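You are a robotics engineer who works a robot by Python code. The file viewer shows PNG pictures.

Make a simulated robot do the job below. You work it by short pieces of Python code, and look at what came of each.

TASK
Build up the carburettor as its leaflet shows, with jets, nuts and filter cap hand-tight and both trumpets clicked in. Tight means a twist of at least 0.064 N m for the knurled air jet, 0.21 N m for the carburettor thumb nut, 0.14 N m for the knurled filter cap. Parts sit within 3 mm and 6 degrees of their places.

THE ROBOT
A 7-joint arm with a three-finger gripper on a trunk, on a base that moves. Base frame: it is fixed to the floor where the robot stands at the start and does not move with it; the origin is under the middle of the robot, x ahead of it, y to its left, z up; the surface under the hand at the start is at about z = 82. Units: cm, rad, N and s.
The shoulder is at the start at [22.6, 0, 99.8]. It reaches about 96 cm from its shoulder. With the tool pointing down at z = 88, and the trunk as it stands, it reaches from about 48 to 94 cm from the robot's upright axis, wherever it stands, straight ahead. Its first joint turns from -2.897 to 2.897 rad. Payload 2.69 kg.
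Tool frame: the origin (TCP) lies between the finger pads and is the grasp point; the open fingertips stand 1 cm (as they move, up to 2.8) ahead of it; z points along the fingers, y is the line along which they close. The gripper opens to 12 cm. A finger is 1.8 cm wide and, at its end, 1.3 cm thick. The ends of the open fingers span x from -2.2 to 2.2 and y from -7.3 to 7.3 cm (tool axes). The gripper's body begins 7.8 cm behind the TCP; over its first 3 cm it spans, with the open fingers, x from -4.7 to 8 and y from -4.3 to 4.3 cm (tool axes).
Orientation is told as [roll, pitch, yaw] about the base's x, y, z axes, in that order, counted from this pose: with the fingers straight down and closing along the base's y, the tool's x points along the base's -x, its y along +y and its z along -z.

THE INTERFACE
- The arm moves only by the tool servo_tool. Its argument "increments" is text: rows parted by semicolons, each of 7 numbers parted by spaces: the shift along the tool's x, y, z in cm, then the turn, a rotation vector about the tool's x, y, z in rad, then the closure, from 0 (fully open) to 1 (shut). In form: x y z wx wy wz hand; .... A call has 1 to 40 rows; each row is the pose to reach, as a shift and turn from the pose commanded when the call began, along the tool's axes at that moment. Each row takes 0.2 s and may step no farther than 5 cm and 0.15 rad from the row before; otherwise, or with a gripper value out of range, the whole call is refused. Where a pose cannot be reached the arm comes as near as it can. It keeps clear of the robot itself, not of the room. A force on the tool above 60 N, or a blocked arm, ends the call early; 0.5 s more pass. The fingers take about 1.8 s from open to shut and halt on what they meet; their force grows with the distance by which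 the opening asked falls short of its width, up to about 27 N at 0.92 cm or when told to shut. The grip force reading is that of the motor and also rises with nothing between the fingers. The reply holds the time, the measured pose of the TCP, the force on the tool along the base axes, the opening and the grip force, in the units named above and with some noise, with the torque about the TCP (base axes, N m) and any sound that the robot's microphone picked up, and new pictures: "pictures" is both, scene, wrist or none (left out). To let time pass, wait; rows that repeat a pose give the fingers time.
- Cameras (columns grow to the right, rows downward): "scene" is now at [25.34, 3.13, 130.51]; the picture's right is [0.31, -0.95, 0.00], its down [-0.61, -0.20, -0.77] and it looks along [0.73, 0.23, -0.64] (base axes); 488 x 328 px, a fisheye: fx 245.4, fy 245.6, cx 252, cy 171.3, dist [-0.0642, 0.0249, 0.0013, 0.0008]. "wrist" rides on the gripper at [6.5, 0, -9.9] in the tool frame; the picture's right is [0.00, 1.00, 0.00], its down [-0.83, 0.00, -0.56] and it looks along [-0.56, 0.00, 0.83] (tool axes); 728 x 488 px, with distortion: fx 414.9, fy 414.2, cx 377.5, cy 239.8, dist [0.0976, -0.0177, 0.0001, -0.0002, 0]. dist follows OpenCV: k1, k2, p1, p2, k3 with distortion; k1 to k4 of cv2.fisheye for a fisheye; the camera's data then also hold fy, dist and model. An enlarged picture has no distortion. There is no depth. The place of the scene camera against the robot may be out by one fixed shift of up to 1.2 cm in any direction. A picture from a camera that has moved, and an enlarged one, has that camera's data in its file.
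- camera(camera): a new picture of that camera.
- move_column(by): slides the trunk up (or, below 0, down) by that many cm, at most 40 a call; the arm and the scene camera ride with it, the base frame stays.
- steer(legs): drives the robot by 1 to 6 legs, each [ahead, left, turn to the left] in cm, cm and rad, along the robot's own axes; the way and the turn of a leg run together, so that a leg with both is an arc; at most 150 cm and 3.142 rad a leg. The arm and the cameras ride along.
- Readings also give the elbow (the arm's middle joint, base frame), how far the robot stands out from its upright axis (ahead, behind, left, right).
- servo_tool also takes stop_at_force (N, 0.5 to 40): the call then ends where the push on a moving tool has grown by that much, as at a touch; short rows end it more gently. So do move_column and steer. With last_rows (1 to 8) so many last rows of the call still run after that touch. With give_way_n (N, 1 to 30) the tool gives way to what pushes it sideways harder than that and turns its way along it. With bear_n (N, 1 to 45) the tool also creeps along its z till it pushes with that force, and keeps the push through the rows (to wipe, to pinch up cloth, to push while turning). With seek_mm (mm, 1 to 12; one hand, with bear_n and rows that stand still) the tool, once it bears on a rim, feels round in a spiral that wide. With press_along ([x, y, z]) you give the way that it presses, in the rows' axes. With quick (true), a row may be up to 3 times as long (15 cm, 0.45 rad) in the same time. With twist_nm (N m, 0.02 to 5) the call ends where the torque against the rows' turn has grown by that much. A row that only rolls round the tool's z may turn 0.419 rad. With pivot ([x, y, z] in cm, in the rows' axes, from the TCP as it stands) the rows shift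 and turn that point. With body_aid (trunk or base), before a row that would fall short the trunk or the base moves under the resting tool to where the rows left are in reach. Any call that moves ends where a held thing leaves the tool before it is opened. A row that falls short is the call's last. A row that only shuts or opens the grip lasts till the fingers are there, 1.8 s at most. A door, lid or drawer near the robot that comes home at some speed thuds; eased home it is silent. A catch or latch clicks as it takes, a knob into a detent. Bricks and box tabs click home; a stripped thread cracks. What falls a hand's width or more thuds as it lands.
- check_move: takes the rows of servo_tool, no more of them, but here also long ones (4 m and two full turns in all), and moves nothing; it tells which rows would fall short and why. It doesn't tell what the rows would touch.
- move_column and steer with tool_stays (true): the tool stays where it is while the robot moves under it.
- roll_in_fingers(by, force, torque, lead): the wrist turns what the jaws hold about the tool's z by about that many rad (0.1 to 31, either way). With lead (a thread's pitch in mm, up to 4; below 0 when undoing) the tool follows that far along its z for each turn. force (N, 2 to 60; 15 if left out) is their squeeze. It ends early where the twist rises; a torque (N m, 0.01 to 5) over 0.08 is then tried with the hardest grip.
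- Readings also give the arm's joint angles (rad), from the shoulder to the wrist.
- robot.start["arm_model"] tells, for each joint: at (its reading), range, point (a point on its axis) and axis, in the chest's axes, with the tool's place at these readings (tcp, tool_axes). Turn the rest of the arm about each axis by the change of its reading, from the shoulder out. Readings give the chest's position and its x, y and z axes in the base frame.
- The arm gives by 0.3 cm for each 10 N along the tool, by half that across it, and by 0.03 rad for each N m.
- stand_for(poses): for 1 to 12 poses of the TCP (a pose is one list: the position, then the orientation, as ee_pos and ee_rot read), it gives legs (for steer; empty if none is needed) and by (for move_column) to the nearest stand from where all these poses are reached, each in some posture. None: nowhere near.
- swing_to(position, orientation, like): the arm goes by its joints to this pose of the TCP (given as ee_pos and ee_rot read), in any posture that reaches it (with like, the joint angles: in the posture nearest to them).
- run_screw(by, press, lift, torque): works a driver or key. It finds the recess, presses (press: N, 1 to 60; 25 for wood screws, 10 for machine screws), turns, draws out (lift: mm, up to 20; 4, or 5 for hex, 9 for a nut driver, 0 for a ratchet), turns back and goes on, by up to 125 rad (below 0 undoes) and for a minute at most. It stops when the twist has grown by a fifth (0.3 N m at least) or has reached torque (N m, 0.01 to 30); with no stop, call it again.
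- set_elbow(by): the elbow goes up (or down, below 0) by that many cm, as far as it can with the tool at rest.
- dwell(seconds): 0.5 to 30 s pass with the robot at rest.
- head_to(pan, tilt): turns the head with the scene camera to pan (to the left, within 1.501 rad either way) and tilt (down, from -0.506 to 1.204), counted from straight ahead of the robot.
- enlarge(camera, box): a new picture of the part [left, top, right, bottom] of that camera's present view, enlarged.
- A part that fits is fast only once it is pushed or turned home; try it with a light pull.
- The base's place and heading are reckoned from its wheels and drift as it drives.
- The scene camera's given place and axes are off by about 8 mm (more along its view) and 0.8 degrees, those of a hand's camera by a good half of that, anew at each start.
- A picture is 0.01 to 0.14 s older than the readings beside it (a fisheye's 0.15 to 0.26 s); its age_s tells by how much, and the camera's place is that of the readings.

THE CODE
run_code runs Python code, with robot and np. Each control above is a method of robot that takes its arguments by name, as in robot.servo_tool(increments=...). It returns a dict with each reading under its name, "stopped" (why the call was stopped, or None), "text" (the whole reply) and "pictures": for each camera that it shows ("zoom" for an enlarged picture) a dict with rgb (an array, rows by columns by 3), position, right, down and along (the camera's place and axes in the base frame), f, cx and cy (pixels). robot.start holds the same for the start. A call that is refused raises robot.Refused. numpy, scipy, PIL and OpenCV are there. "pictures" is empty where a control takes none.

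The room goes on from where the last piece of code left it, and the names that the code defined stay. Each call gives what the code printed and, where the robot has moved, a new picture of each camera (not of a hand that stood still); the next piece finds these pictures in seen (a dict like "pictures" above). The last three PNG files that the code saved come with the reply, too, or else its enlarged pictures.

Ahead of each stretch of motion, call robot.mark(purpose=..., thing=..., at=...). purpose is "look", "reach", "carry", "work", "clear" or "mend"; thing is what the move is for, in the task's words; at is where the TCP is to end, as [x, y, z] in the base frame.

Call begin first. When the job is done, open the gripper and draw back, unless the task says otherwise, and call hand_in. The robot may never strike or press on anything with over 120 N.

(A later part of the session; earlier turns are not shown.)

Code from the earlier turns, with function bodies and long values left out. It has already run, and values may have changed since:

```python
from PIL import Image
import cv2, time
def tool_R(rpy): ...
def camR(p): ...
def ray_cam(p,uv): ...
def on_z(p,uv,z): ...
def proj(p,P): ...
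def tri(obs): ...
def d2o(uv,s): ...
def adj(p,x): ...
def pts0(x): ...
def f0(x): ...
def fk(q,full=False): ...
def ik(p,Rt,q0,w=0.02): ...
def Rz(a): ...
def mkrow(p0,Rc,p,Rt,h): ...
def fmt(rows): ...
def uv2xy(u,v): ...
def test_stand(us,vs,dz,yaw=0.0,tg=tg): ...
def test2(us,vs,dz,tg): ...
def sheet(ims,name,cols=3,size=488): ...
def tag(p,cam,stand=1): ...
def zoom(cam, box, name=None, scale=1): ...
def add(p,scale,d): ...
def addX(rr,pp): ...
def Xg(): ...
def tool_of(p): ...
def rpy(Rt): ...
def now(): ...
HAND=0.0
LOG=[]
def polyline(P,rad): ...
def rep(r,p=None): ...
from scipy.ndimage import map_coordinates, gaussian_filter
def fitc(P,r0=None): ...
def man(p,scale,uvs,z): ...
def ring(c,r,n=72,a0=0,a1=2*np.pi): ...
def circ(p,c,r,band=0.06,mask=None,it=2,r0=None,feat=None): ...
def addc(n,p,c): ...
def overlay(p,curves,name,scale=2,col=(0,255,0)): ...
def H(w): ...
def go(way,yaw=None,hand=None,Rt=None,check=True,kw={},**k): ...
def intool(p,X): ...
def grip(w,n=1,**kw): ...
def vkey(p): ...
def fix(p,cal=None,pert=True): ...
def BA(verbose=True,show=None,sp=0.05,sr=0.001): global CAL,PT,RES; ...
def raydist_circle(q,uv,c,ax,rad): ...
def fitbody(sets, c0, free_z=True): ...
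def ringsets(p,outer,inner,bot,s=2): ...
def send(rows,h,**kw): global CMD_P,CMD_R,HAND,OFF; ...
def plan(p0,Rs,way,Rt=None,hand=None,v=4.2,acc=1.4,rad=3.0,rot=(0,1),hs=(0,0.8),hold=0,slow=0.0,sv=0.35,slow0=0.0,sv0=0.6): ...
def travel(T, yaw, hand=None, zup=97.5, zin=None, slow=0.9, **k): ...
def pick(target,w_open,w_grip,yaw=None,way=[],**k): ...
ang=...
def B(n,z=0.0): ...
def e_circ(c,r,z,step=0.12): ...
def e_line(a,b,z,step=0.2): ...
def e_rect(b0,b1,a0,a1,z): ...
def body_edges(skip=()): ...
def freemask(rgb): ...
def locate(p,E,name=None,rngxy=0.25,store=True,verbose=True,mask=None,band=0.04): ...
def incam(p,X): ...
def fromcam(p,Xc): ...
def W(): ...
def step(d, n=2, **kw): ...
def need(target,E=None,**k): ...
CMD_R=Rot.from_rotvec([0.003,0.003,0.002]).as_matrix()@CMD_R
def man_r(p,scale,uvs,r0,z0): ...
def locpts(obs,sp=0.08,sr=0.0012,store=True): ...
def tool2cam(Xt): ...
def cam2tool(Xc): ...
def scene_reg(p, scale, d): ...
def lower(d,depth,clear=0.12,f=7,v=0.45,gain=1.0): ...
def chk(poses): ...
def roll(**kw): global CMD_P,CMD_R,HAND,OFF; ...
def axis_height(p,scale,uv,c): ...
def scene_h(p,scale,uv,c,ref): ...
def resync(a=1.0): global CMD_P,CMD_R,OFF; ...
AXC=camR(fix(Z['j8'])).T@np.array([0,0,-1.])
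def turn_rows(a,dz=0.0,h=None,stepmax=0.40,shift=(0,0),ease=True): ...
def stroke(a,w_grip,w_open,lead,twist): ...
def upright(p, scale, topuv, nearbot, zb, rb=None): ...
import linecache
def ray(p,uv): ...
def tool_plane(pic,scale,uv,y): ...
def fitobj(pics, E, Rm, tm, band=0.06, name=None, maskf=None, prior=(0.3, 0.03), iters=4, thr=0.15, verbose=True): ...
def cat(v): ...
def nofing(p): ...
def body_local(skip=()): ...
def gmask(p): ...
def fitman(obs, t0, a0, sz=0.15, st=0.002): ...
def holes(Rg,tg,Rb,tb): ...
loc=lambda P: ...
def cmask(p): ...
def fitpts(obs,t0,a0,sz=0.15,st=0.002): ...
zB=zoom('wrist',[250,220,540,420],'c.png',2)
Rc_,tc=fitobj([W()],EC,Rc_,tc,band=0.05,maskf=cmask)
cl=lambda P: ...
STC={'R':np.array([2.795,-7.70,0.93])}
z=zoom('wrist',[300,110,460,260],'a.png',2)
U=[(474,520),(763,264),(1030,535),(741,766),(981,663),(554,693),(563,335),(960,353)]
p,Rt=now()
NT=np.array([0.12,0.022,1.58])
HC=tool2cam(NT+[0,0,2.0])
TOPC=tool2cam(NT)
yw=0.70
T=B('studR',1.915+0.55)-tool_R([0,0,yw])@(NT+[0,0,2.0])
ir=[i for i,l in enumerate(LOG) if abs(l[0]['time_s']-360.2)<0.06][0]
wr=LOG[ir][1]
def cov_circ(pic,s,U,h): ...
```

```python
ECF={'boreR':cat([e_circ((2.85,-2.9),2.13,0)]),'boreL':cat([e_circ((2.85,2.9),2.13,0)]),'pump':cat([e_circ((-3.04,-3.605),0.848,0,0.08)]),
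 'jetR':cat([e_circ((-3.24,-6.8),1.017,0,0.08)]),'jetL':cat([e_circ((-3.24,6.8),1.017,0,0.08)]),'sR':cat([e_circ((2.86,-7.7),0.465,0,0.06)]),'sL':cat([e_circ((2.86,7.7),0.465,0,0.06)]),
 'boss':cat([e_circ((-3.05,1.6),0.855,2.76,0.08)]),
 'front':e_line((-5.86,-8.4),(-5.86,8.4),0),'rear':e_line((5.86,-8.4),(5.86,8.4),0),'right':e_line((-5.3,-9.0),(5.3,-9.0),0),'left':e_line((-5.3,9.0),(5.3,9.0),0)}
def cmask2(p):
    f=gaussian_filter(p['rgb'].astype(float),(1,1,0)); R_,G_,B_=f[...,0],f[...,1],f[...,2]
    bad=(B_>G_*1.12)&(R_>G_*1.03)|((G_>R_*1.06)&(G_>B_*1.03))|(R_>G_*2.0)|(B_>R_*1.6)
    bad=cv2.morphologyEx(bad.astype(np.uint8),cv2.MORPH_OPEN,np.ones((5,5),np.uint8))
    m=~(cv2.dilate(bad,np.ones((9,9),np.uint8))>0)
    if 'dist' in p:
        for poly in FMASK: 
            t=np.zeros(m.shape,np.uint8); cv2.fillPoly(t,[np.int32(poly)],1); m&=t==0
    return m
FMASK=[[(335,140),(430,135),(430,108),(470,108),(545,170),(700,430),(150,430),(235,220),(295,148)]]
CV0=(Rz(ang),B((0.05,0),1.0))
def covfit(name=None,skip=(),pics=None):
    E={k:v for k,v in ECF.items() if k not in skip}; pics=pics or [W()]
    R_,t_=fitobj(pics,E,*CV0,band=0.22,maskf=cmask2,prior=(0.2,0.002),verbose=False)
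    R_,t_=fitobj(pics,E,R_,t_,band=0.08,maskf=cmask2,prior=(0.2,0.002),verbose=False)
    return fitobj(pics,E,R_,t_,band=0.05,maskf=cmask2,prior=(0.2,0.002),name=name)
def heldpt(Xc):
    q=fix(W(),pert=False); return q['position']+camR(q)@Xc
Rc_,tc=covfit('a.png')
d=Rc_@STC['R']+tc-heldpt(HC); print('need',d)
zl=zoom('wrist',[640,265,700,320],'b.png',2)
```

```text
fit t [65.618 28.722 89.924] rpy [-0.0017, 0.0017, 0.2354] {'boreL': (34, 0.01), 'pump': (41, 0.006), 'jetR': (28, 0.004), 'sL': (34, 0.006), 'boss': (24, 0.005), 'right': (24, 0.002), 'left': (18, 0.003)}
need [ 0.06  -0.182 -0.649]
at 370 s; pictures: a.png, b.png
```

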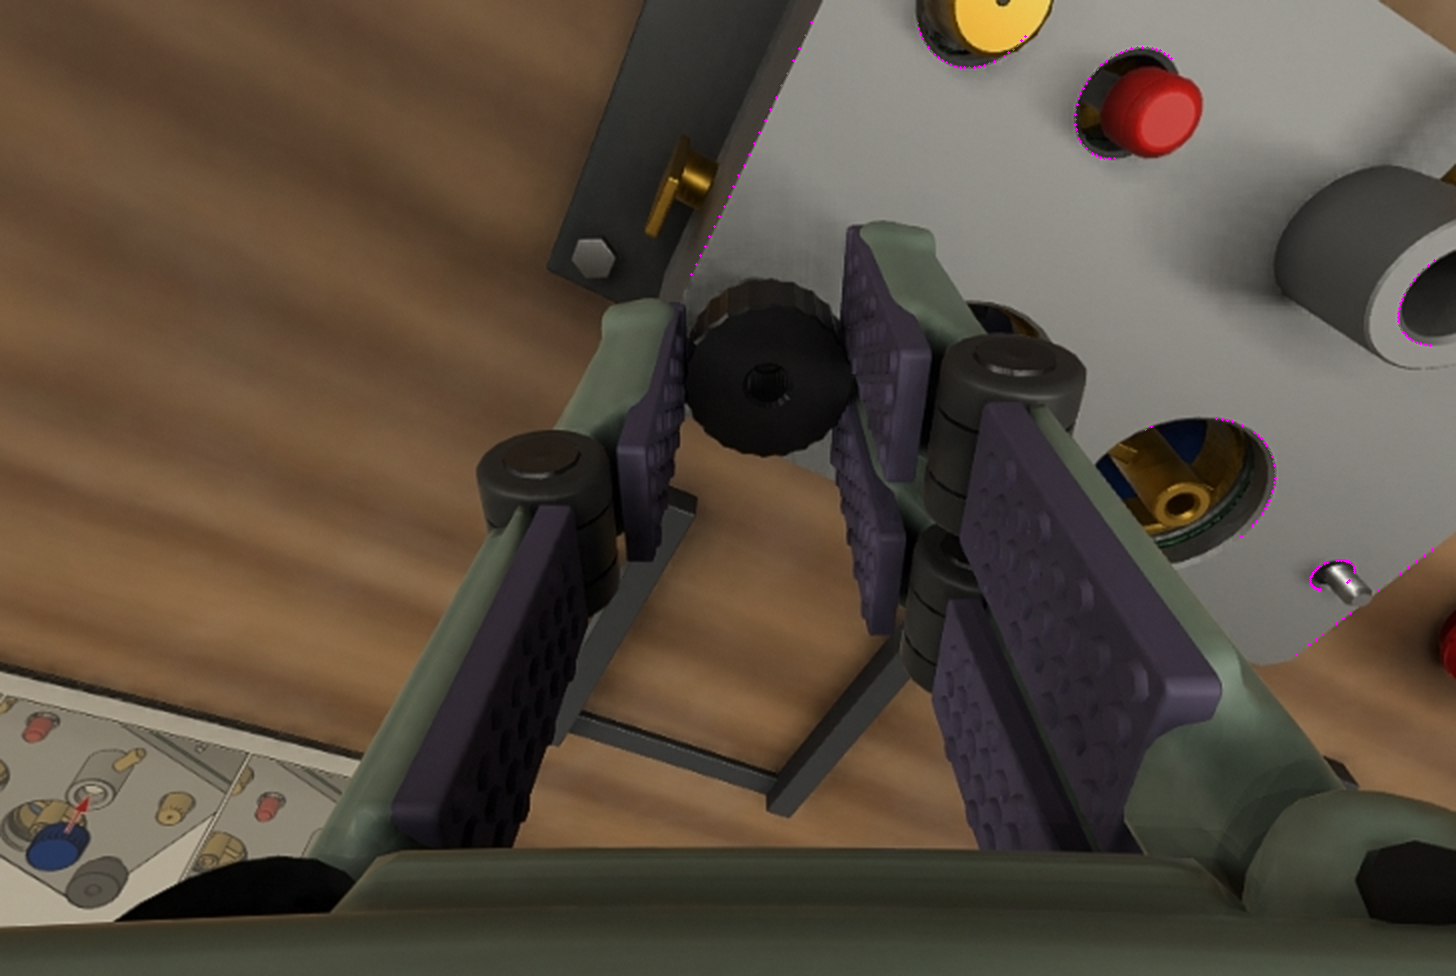

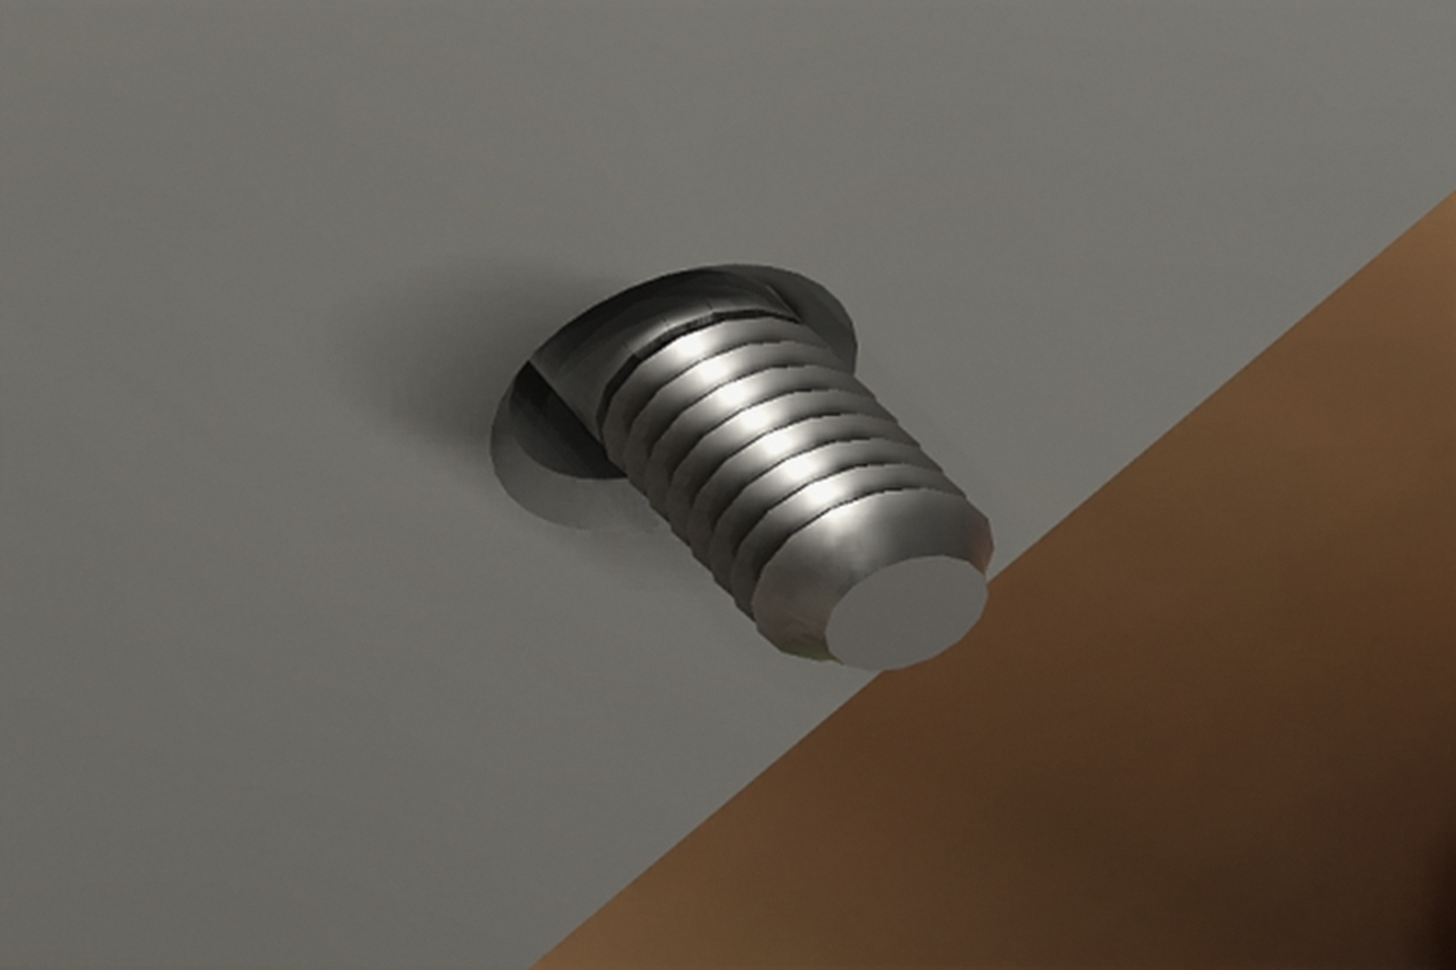

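```python
print('studL',cov_circ(zl,2,[(826,630),(950,555),(988,595),(880,669),(870,575),(950,645)],0.93),'hole',cov_circ(zl,2,[(491,445),(735,265),(857,345),(585,528),(600,300),(530,360)],0))
r=lower(d,0.9,f=5,v=0.35,gain=0.85)
Rc_,tc=covfit()
d=Rc_@STC['R']+tc-heldpt(HC); print('need',d)
z=zoom('wrist',[300,110,460,260],'a.png',2); zc=zoom('scene',[305,215,355,265],'b.png',2)
```

```text
studL (array([2.781, 7.745]), np.float64(0.198), np.float64(0.001)) hole (array([2.859, 7.721]), np.float64(0.467), np.float64(0.003))
TCP [70.14  22.073 93.916] rpy [0.0051, -0.0029, 0.7] t 371.8 w 2.66 ff 15.0 F [0.4, -0.6, 1.4] T [0.01, 0.01, 0.03] STOPPED: stopped in row 6: the force on the tool changed by as much as was asked; the commanded pose now lies on the row's line, as far along as the tool got q7 -2.573 chest [28.48, 15.82, 99.85] ["joints allow a turn about the tool's z of: [0.698, -0.524]", "stopped in row 6: the force on the tool changed by as much as was asked; the commanded pose now lies on the row's line, as far along as the tool got"]
   meas-cmd [-0.184  0.231  0.127] [0.0058, 0.0011, 0.0] q [1.326, 1.836, -1.136, 2.272, -1.079, 1.707, -2.573]
fit t [65.591 28.88  89.841] rpy [0.0006, 0.0005, 0.234] {'boreL': (39, 0.005), 'pump': (43, 0.007), 'jetR': (28, 0.004), 'sL': (37, 0.007), 'right': (22, 0.002), 'left': (14, 0.006)}
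need [0.066 0.005 0.429]
at 372 s; pictures: scene, wrist, a.png, b.png
```

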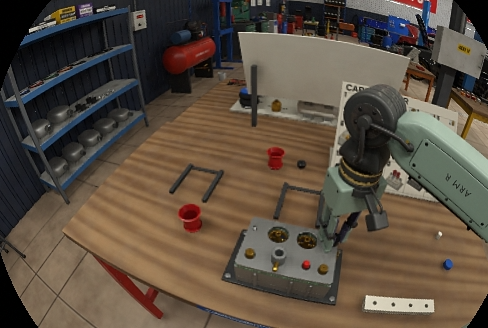

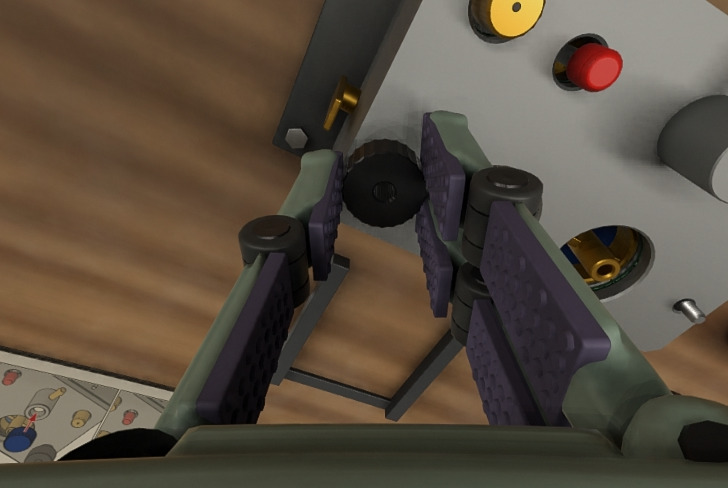

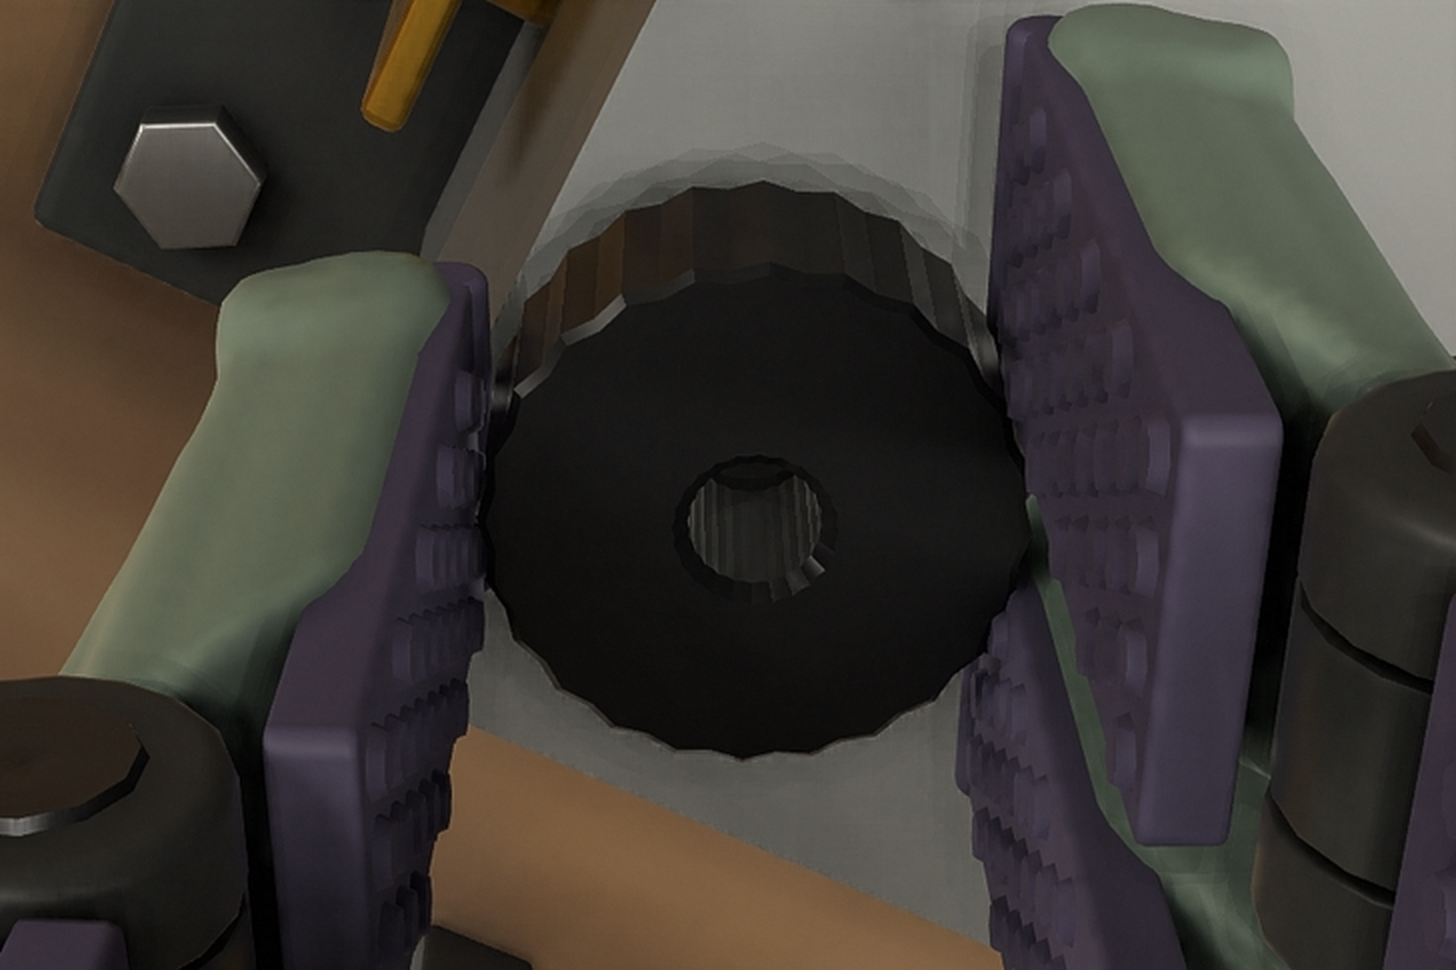

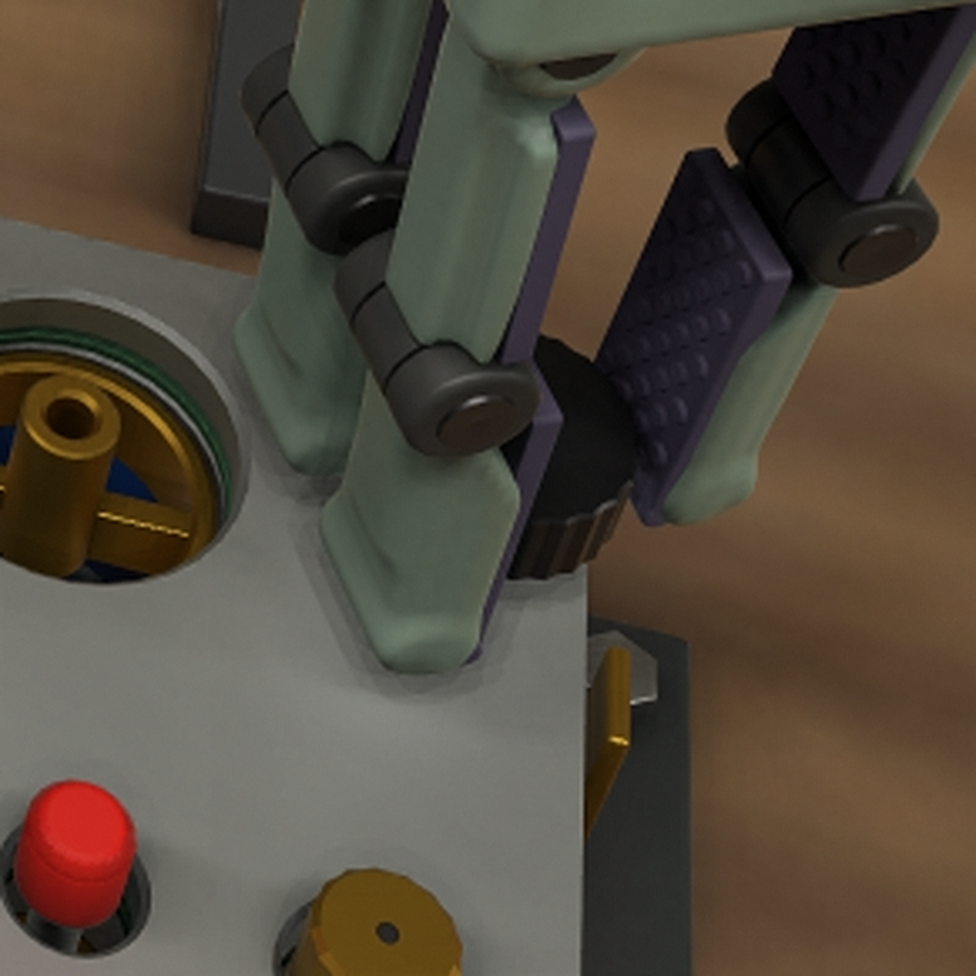

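```python
STC['L']=np.array([2.785,7.72,0.93])
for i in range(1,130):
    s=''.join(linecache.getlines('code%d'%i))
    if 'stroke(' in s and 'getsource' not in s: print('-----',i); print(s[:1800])
```

```text
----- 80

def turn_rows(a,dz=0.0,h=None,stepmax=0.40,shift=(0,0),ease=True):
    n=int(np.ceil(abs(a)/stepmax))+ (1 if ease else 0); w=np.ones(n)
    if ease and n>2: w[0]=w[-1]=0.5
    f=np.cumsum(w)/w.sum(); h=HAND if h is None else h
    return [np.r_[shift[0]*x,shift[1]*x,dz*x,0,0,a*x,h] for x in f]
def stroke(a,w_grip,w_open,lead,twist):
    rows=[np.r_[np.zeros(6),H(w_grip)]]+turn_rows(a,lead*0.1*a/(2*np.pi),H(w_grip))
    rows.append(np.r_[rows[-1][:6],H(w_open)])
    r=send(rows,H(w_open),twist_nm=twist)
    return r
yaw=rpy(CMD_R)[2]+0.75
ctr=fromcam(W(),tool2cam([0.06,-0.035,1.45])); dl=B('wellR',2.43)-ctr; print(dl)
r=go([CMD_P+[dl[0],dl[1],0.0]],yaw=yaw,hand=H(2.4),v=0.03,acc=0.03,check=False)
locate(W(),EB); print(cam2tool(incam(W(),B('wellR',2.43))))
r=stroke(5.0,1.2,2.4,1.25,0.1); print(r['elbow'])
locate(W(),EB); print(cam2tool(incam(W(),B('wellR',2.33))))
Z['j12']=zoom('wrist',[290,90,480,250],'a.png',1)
at 372 s; pictures: none, as the robot has not moved
```

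```python
robot.mark(purpose='work',thing='thumb nut',at=[70.2,22.0,93.45])
sh_=CMD_R.T@np.array([0.04,0,0])
rows=turn_rows(5.2,0.083,HAND); rows=[r_+np.r_[sh_[0],sh_[1],0.05,0,0,0,0] for r_ in rows]
r=send(rows,HAND,twist_nm=0.15)
Rc_,tc=covfit('c.png')
d=Rc_@STC['R']+tc-heldpt(HC); print('need',d)
z=zoom('wrist',[300,110,460,260],'a.png',2); zc=zoom('scene',[305,215,355,265],'b.png',2)
```

```text
TCP [70.009 22.007 93.914] rpy [-0.0021, -0.0071, 1.7874] t 375.0 w 2.66 ff 14.8 F [1.1, 3.8, -1.7] T [0.1, -0.1, -0.01] q7 2.562 chest [28.56, 15.7, 99.92] ["joints allow a turn about the tool's z of: [0.175, -5.76]"]
   meas-cmd [-0.355  0.165  0.258] [0.0074, -0.0005, 0.0042] q [1.381, 1.955, -1.178, 2.274, -1.026, 1.593, 2.562]
fit t [65.529 28.748 89.938] rpy [0.0034, -0.0006, 0.2323] {'jetR': (25, 0.005), 'front': (23, 0.002), 'rear': (1, 0.003), 'right': (39, 0.005)}
need [ 0.007 -0.017  0.511]
at 375 s; pictures: scene, wrist, c.png, a.png, b.png
```

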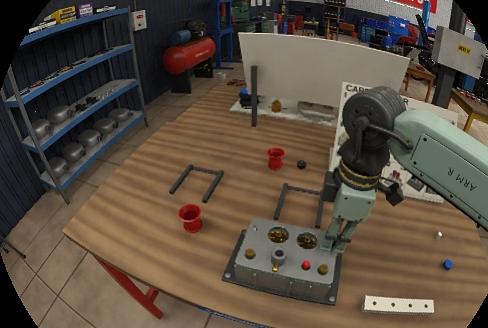

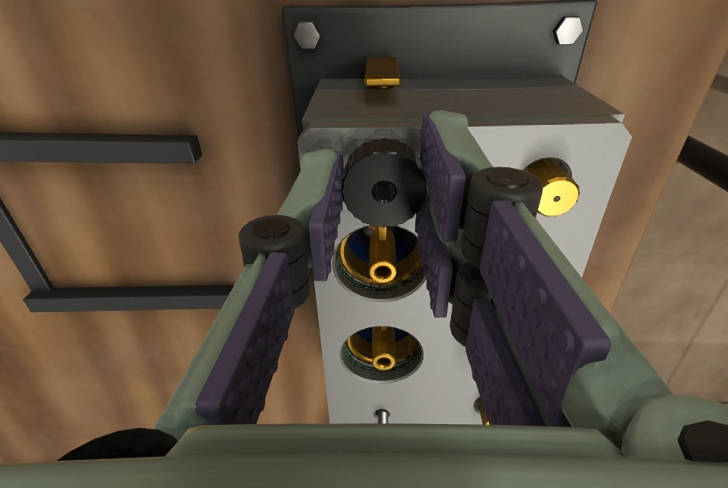

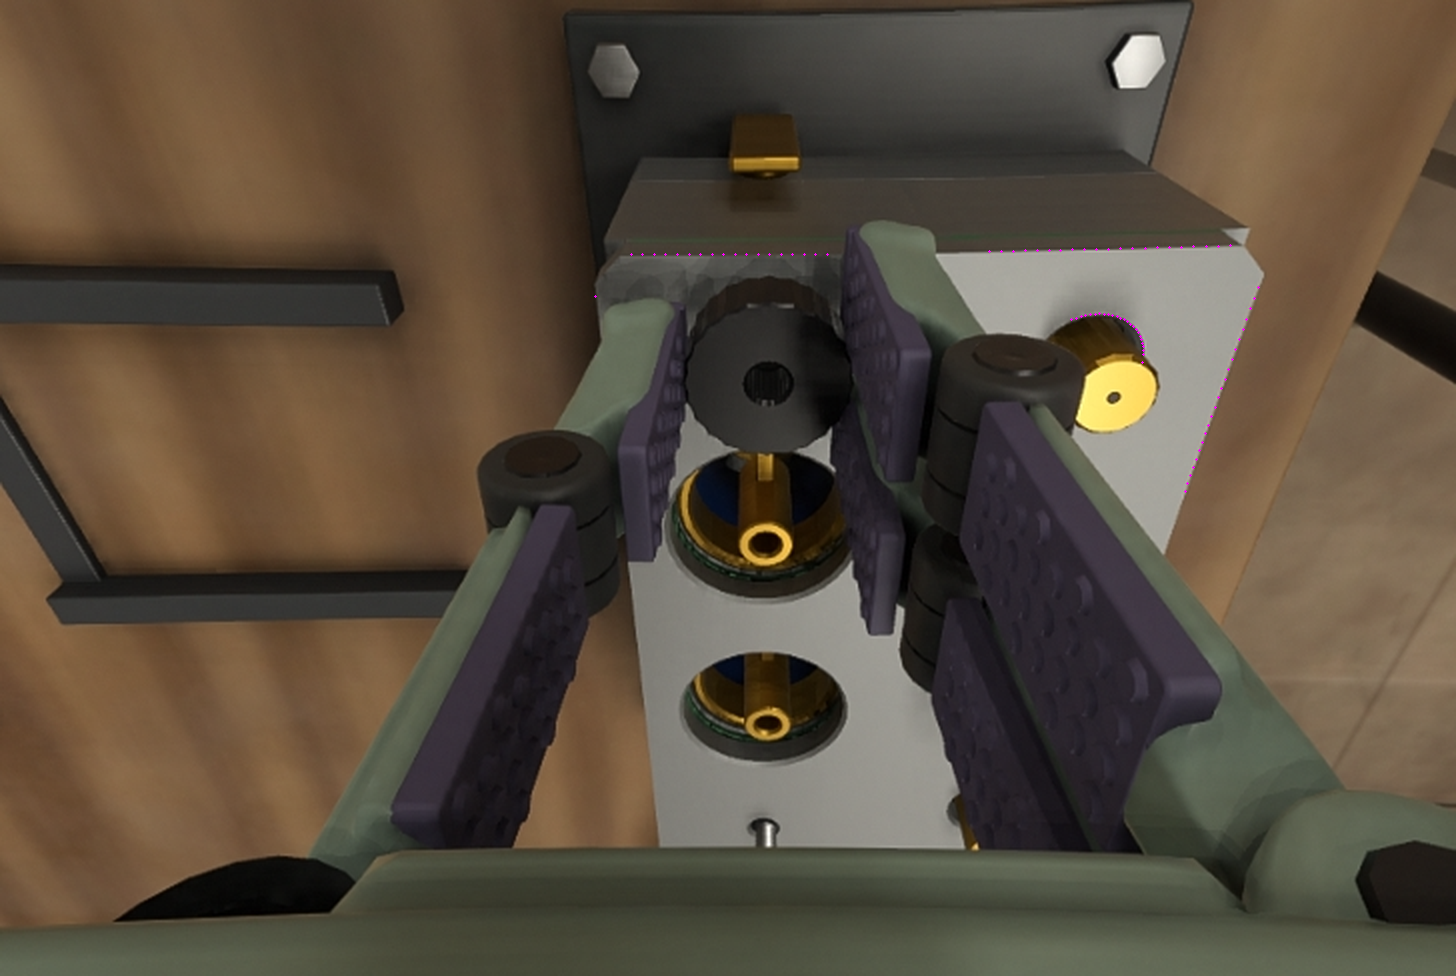

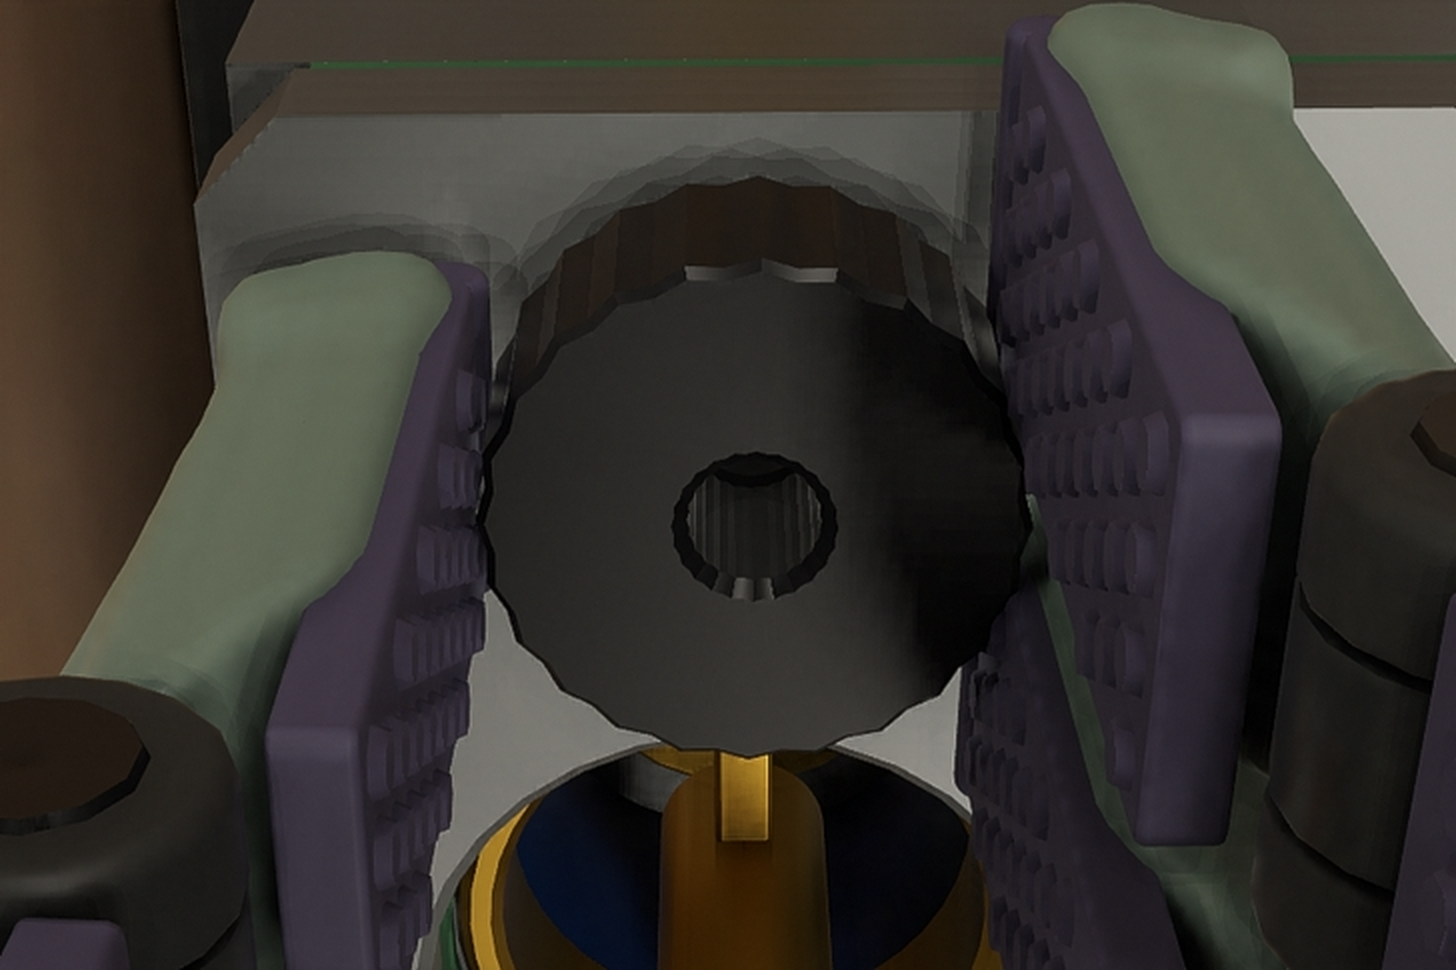

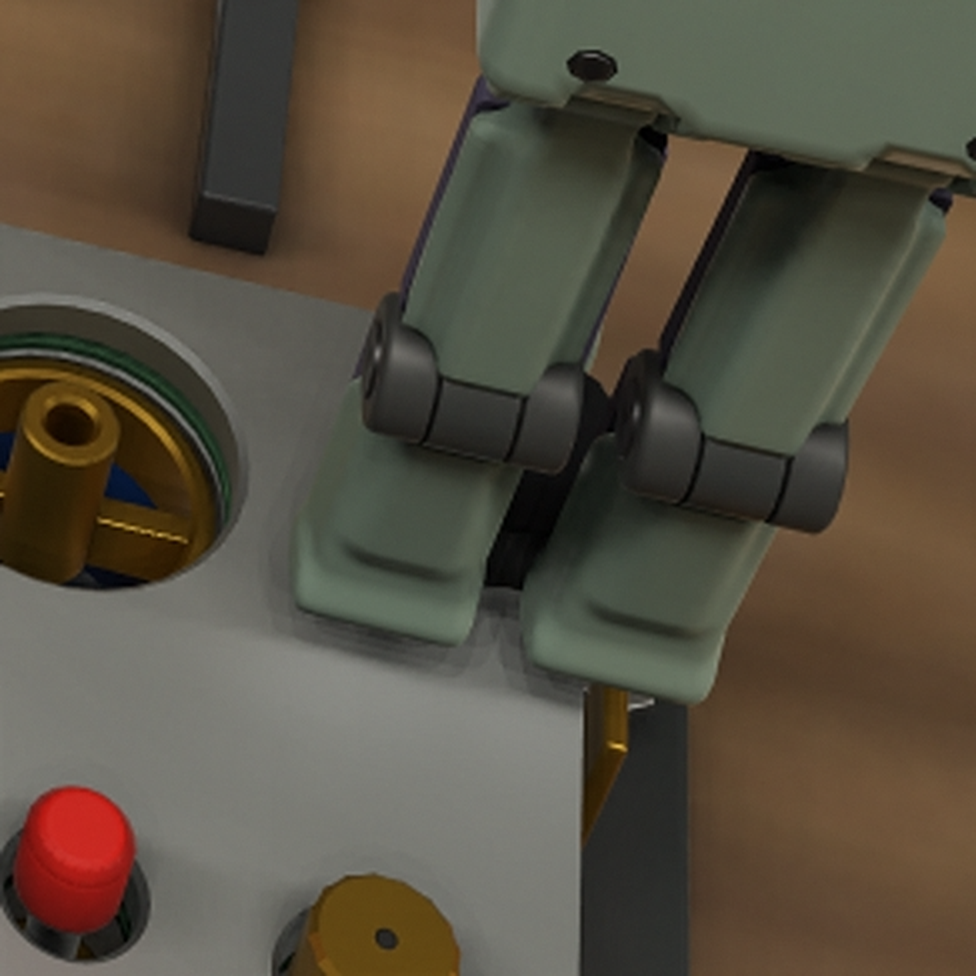

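```python
def back(a,w_open,shift=(0,0,0),opened=False):
    s=CMD_R.T@np.array(shift,float)
    rows=([] if opened else [np.r_[np.zeros(6),H(w_open)]])+turn_rows(-a,s[2],H(w_open),shift=s[:2])
    return send(rows,H(w_open))
def fwd(a,w_grip,lead,twist,**k):
    rows=[np.r_[np.zeros(6),H(w_grip)]]+turn_rows(a,lead*0.1*a/(2*np.pi),H(w_grip),**k)
    return send(rows,H(w_grip),twist_nm=twist)
def nutstate(side):
    global Rc_,tc
    Rc_,tc=covfit(); q=fix(W(),pert=False); S_=Rc_@STC[side]+tc
    p,Rt=now(); print('   stud in tool',(Rt.T@(S_-p)).round(3))
FM_=FMASK
FMASK=[[(335,140),(430,135),(430,108),(470,108),(545,170),(700,430),(450,430),(415,230),(335,230),(300,430),(150,430),(235,220),(295,148)]]
for i in range(2):
    back(5.2,3.5,shift=(0,0.03,0) if i==0 else (0,0,0))
    r=fwd(5.2,2.1,1.0,0.12); nutstate('R')
    if r['stopped']: break
z=zoom('wrist',[300,110,460,260],'a.png',2)
```

```text
TCP [70.311 21.956 93.884] rpy [0.004, 0.002, 0.7067] t 378.7 w 3.50 ff 0.1 F [0.3, -0.9, 0.0] T [0.03, 0.0, 0.0] q7 -2.543 chest [28.53, 15.71, 99.7] ["joints allow a turn about the tool's z of: [1.222, -0.524]"]
   meas-cmd [-0.053  0.084  0.228] [0.0018, 0.0041, 0.0067] q [1.286, 1.763, -1.107, 2.267, -1.112, 1.785, -2.543]
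TCP [70.073 22.129 93.792] rpy [-0.0, -0.0068, 1.7884] t 382.5 w 2.62 ff 13.1 F [-3.3, 0.8, -0.8] T [0.0, 0.07, 0.0] q7 2.567 chest [28.31, 15.64, 99.9] ["joints allow a turn about the tool's z of: [0.175, -5.76]"]
   meas-cmd [-0.291  0.256  0.219] [0.0067, 0.0014, 0.0053] q [1.374, 1.943, -1.178, 2.276, -1.033, 1.604, 2.567]
fit t [65.788 28.92  89.815] rpy [0.0041, 0.0315, 0.2213] {'boreR': (42, 0.011), 'boreL': (61, 0.023), 'jetR': (23, 0.026), 'sL': (22, 0.047), 'front': (21, 0.002), 'rear': (32, 0.003), 'right': (24, 0.017)}
   stud in tool [ 0.159 -0.133  3.166]
TCP [70.239 21.953 93.725] rpy [0.0051, 0.0018, 0.7081] t 386.2 w 3.43 ff 0.0 F [0.5, -0.2, -0.2] T [0.03, 0.01, 0.0] q7 -2.56 chest [28.54, 15.72, 100.19] ["joints allow a turn about the tool's z of: [0.873, -0.524]"]
   meas-cmd [-0.124  0.081  0.152] [0.0028, 0.0047, 0.0081] q [1.311, 1.798, -1.134, 2.278, -1.105, 1.735, -2.56]
TCP [70.128 22.155 93.639] rpy [-0.0019, -0.0033, 1.7839] t 390.0 w 2.64 ff 14.3 F [-1.1, 2.6, 1.3] T [0.08, 0.04, 0.03] q7 2.581 chest [28.5, 15.79, 100.11] ["joints allow a turn about the tool's z of: [0.349, -5.76]"]
   meas-cmd [-0.236  0.283  0.148] [0.0037, -0.0011, 0.0007] q [1.367, 1.927, -1.182, 2.279, -1.049, 1.609, 2.581]
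fit t [65.674 28.88  89.853] rpy [-0.0015, 0.0005, 0.2317] {'boreR': (33, 0.006), 'boreL': (59, 0.013), 'jetR': (25, 0.008), 'sL': (28, 0.011), 'front': (23, 0.003), 'rear': (36, 0.004), 'right': (39, 0.004)}
   stud in tool [ 0.14  -0.002  2.845]
at 390 s; pictures: scene, wrist, a.png
```

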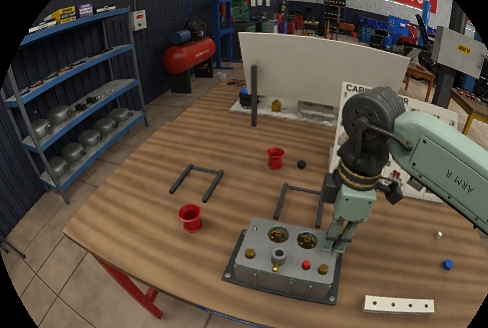

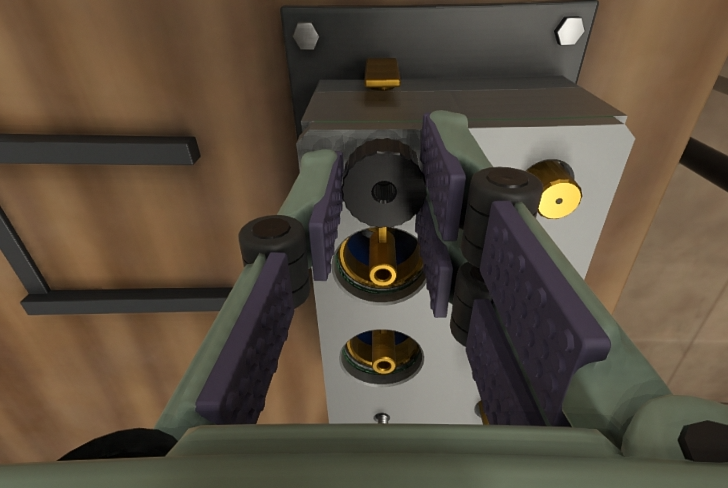

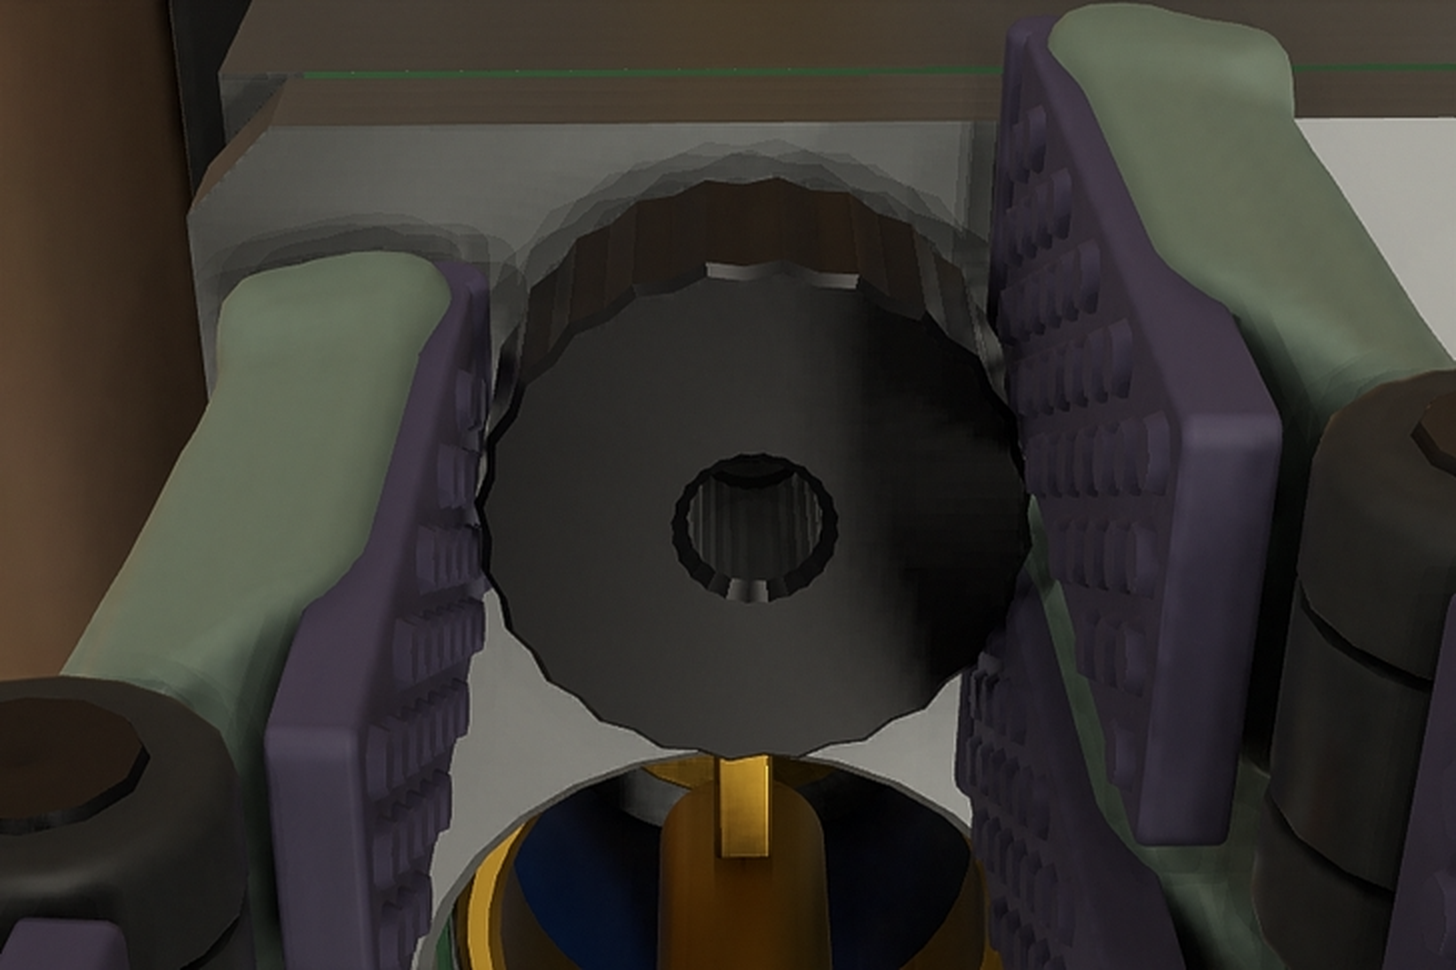

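```python
for i in range(2):
    back(5.2,3.5)
    r=fwd(5.2,2.1,1.0,0.11); nutstate('R')
    if r['stopped']: break
z=zoom('wrist',[300,110,460,260],'a.png',2)
```

```text
TCP [70.282 21.999 93.729] rpy [0.0038, -0.0033, 0.7068] t 393.7 w 3.47 ff 0.2 F [-0.9, -0.2, 1.0] T [0.02, 0.01, -0.02] q7 -2.56 chest [28.58, 15.73, 100.0] ["joints allow a turn about the tool's z of: [0.873, -0.524]"]
   meas-cmd [-0.082  0.127  0.238] [0.005, -0.0001, 0.0068] q [1.311, 1.799, -1.133, 2.278, -1.105, 1.735, -2.56]
TCP [70.045 22.067 93.637] rpy [-0.0014, -0.003, 1.7867] t 397.6 w 2.59 ff 12.7 F [-2.8, -1.2, 0.3] T [-0.03, 0.07, 0.02] q7 2.566 chest [28.6, 15.77, 99.96] ["joints allow a turn about the tool's z of: [0.175, -5.76]"]
   meas-cmd [-0.319  0.195  0.229] [0.0032, -0.0007, 0.0035] q [1.377, 1.948, -1.187, 2.278, -1.037, 1.595, 2.566]
fit t [65.61  28.948 89.778] rpy [0.0033, 0.0189, 0.2246] {'boreR': (42, 0.011), 'boreL': (58, 0.015), 'jetR': (22, 0.013), 'sL': (6, 0.05), 'front': (22, 0.005), 'rear': (34, 0.014), 'right': (20, 0.015)}
   stud in tool [ 0.016 -0.017  3.007]
TCP [70.317 21.958 93.614] rpy [0.0028, 0.0005, 0.7051] t 401.2 w 3.45 ff 0.0 F [-0.5, 0.7, -0.3] T [0.01, 0.03, 0.02] q7 -2.541 chest [28.6, 15.8, 99.94] ["joints allow a turn about the tool's z of: [1.222, -0.524]"]
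   meas-cmd [-0.046  0.086  0.206] [0.0018, 0.0022, 0.0051] q [1.288, 1.763, -1.117, 2.274, -1.121, 1.775, -2.541]
TCP [70.099 21.992 93.639] rpy [-0.0046, -0.0064, 2.2514] t 405.1 w 2.64 ff 14.0 F [1.5, -1.6, -0.3] T [0.01, -0.03, -0.04] STOPPED: stopped in row 15: the torque grew by the amount asked; the commanded pose is now the measured one q7 2.117 chest [28.58, 15.81, 99.66] ["joints allow a turn about the tool's z of: [0.349, -5.236]", 'stopped in row 15: the torque grew by the amount asked; the commanded pose is now the measured one']
   meas-cmd [-0.265  0.12   0.231] [0.0065, -0.0058, 1.5514] q [1.363, 1.918, -1.173, 2.278, -1.049, 1.621, 2.117]
fit t [65.67  28.74  90.081] rpy [-0.0079, 0.0111, 0.2359] {'boreR': (43, 0.008), 'boreL': (25, 0.007), 'jetL': (31, 0.009), 'boss': (36, 0.012), 'front': (4, 0.035), 'rear': (6, 0.037), 'right': (15, 0.007)}
   stud in tool [ 0.137 -0.016  2.598]
at 405 s; pictures: scene, wrist, a.png
```

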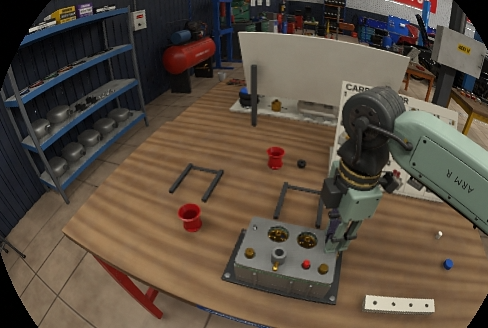

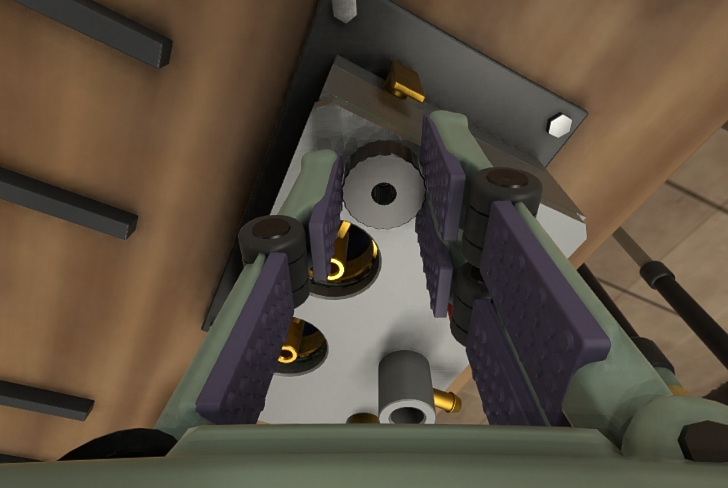

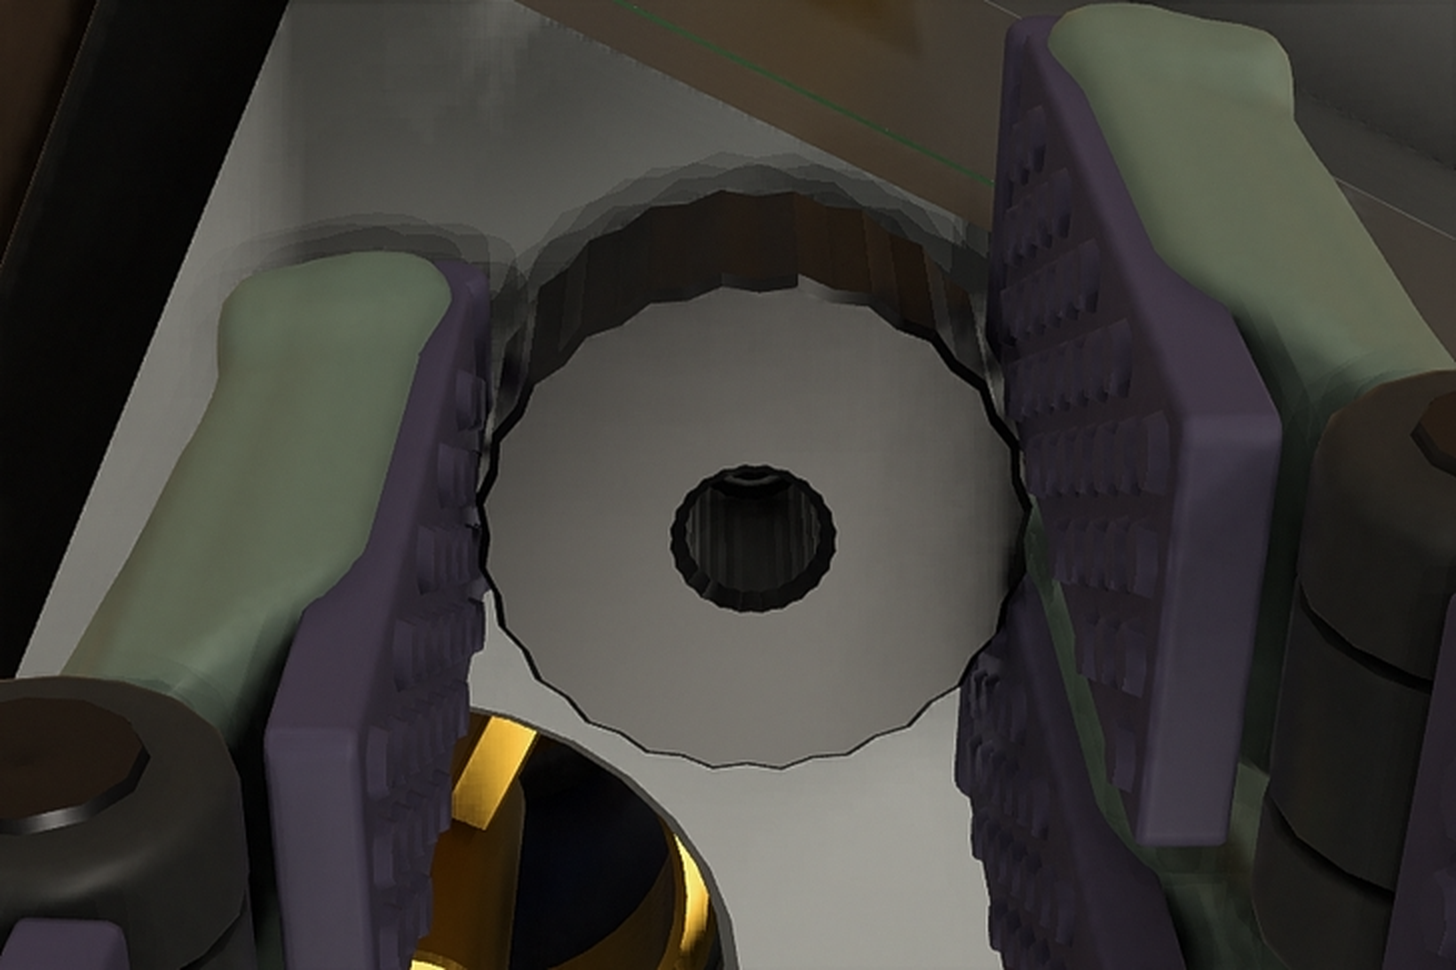

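```python
resync(1.0)
def tighten(w_grip,twist,a=0.6,st=0.04):
    n=int(round(a/st)); rows=[np.r_[np.zeros(6),H(w_grip)]]+[np.r_[0,0,0,0,0,st*(i+1),H(w_grip)] for i in range(n)]
    y0=rpy(now()[1])[2]; r=send(rows,H(w_grip),twist_nm=twist)
    if r['stopped']: resync(1.0)
    print('   turned',round(float((y0-rpy(now()[1])[2]+np.pi)%(2*np.pi)-np.pi),3)); return r
r=tighten(1.6,0.28)
z2=zoom('wrist',[300,110,460,260],'a.png',2)
```

```text
TCP [70.075 22.035 93.635] rpy [0.0013, 0.0019, 1.6565] t 410.2 w 2.62 ff 25.0 F [0.2, -5.3, -0.2] T [-0.21, 0.08, 0.15] q7 2.679 chest [28.57, 15.8, 99.64] ["joints allow a turn about the tool's z of: [0.0, -5.76]"]
   meas-cmd [-0.024  0.043 -0.004] [-0.0098, 0.0007, 0.0051] q [1.388, 1.983, -1.194, 2.278, -1.019, 1.573, 2.679]
   turned 0.595
at 410 s; pictures: scene, wrist, a.png
```

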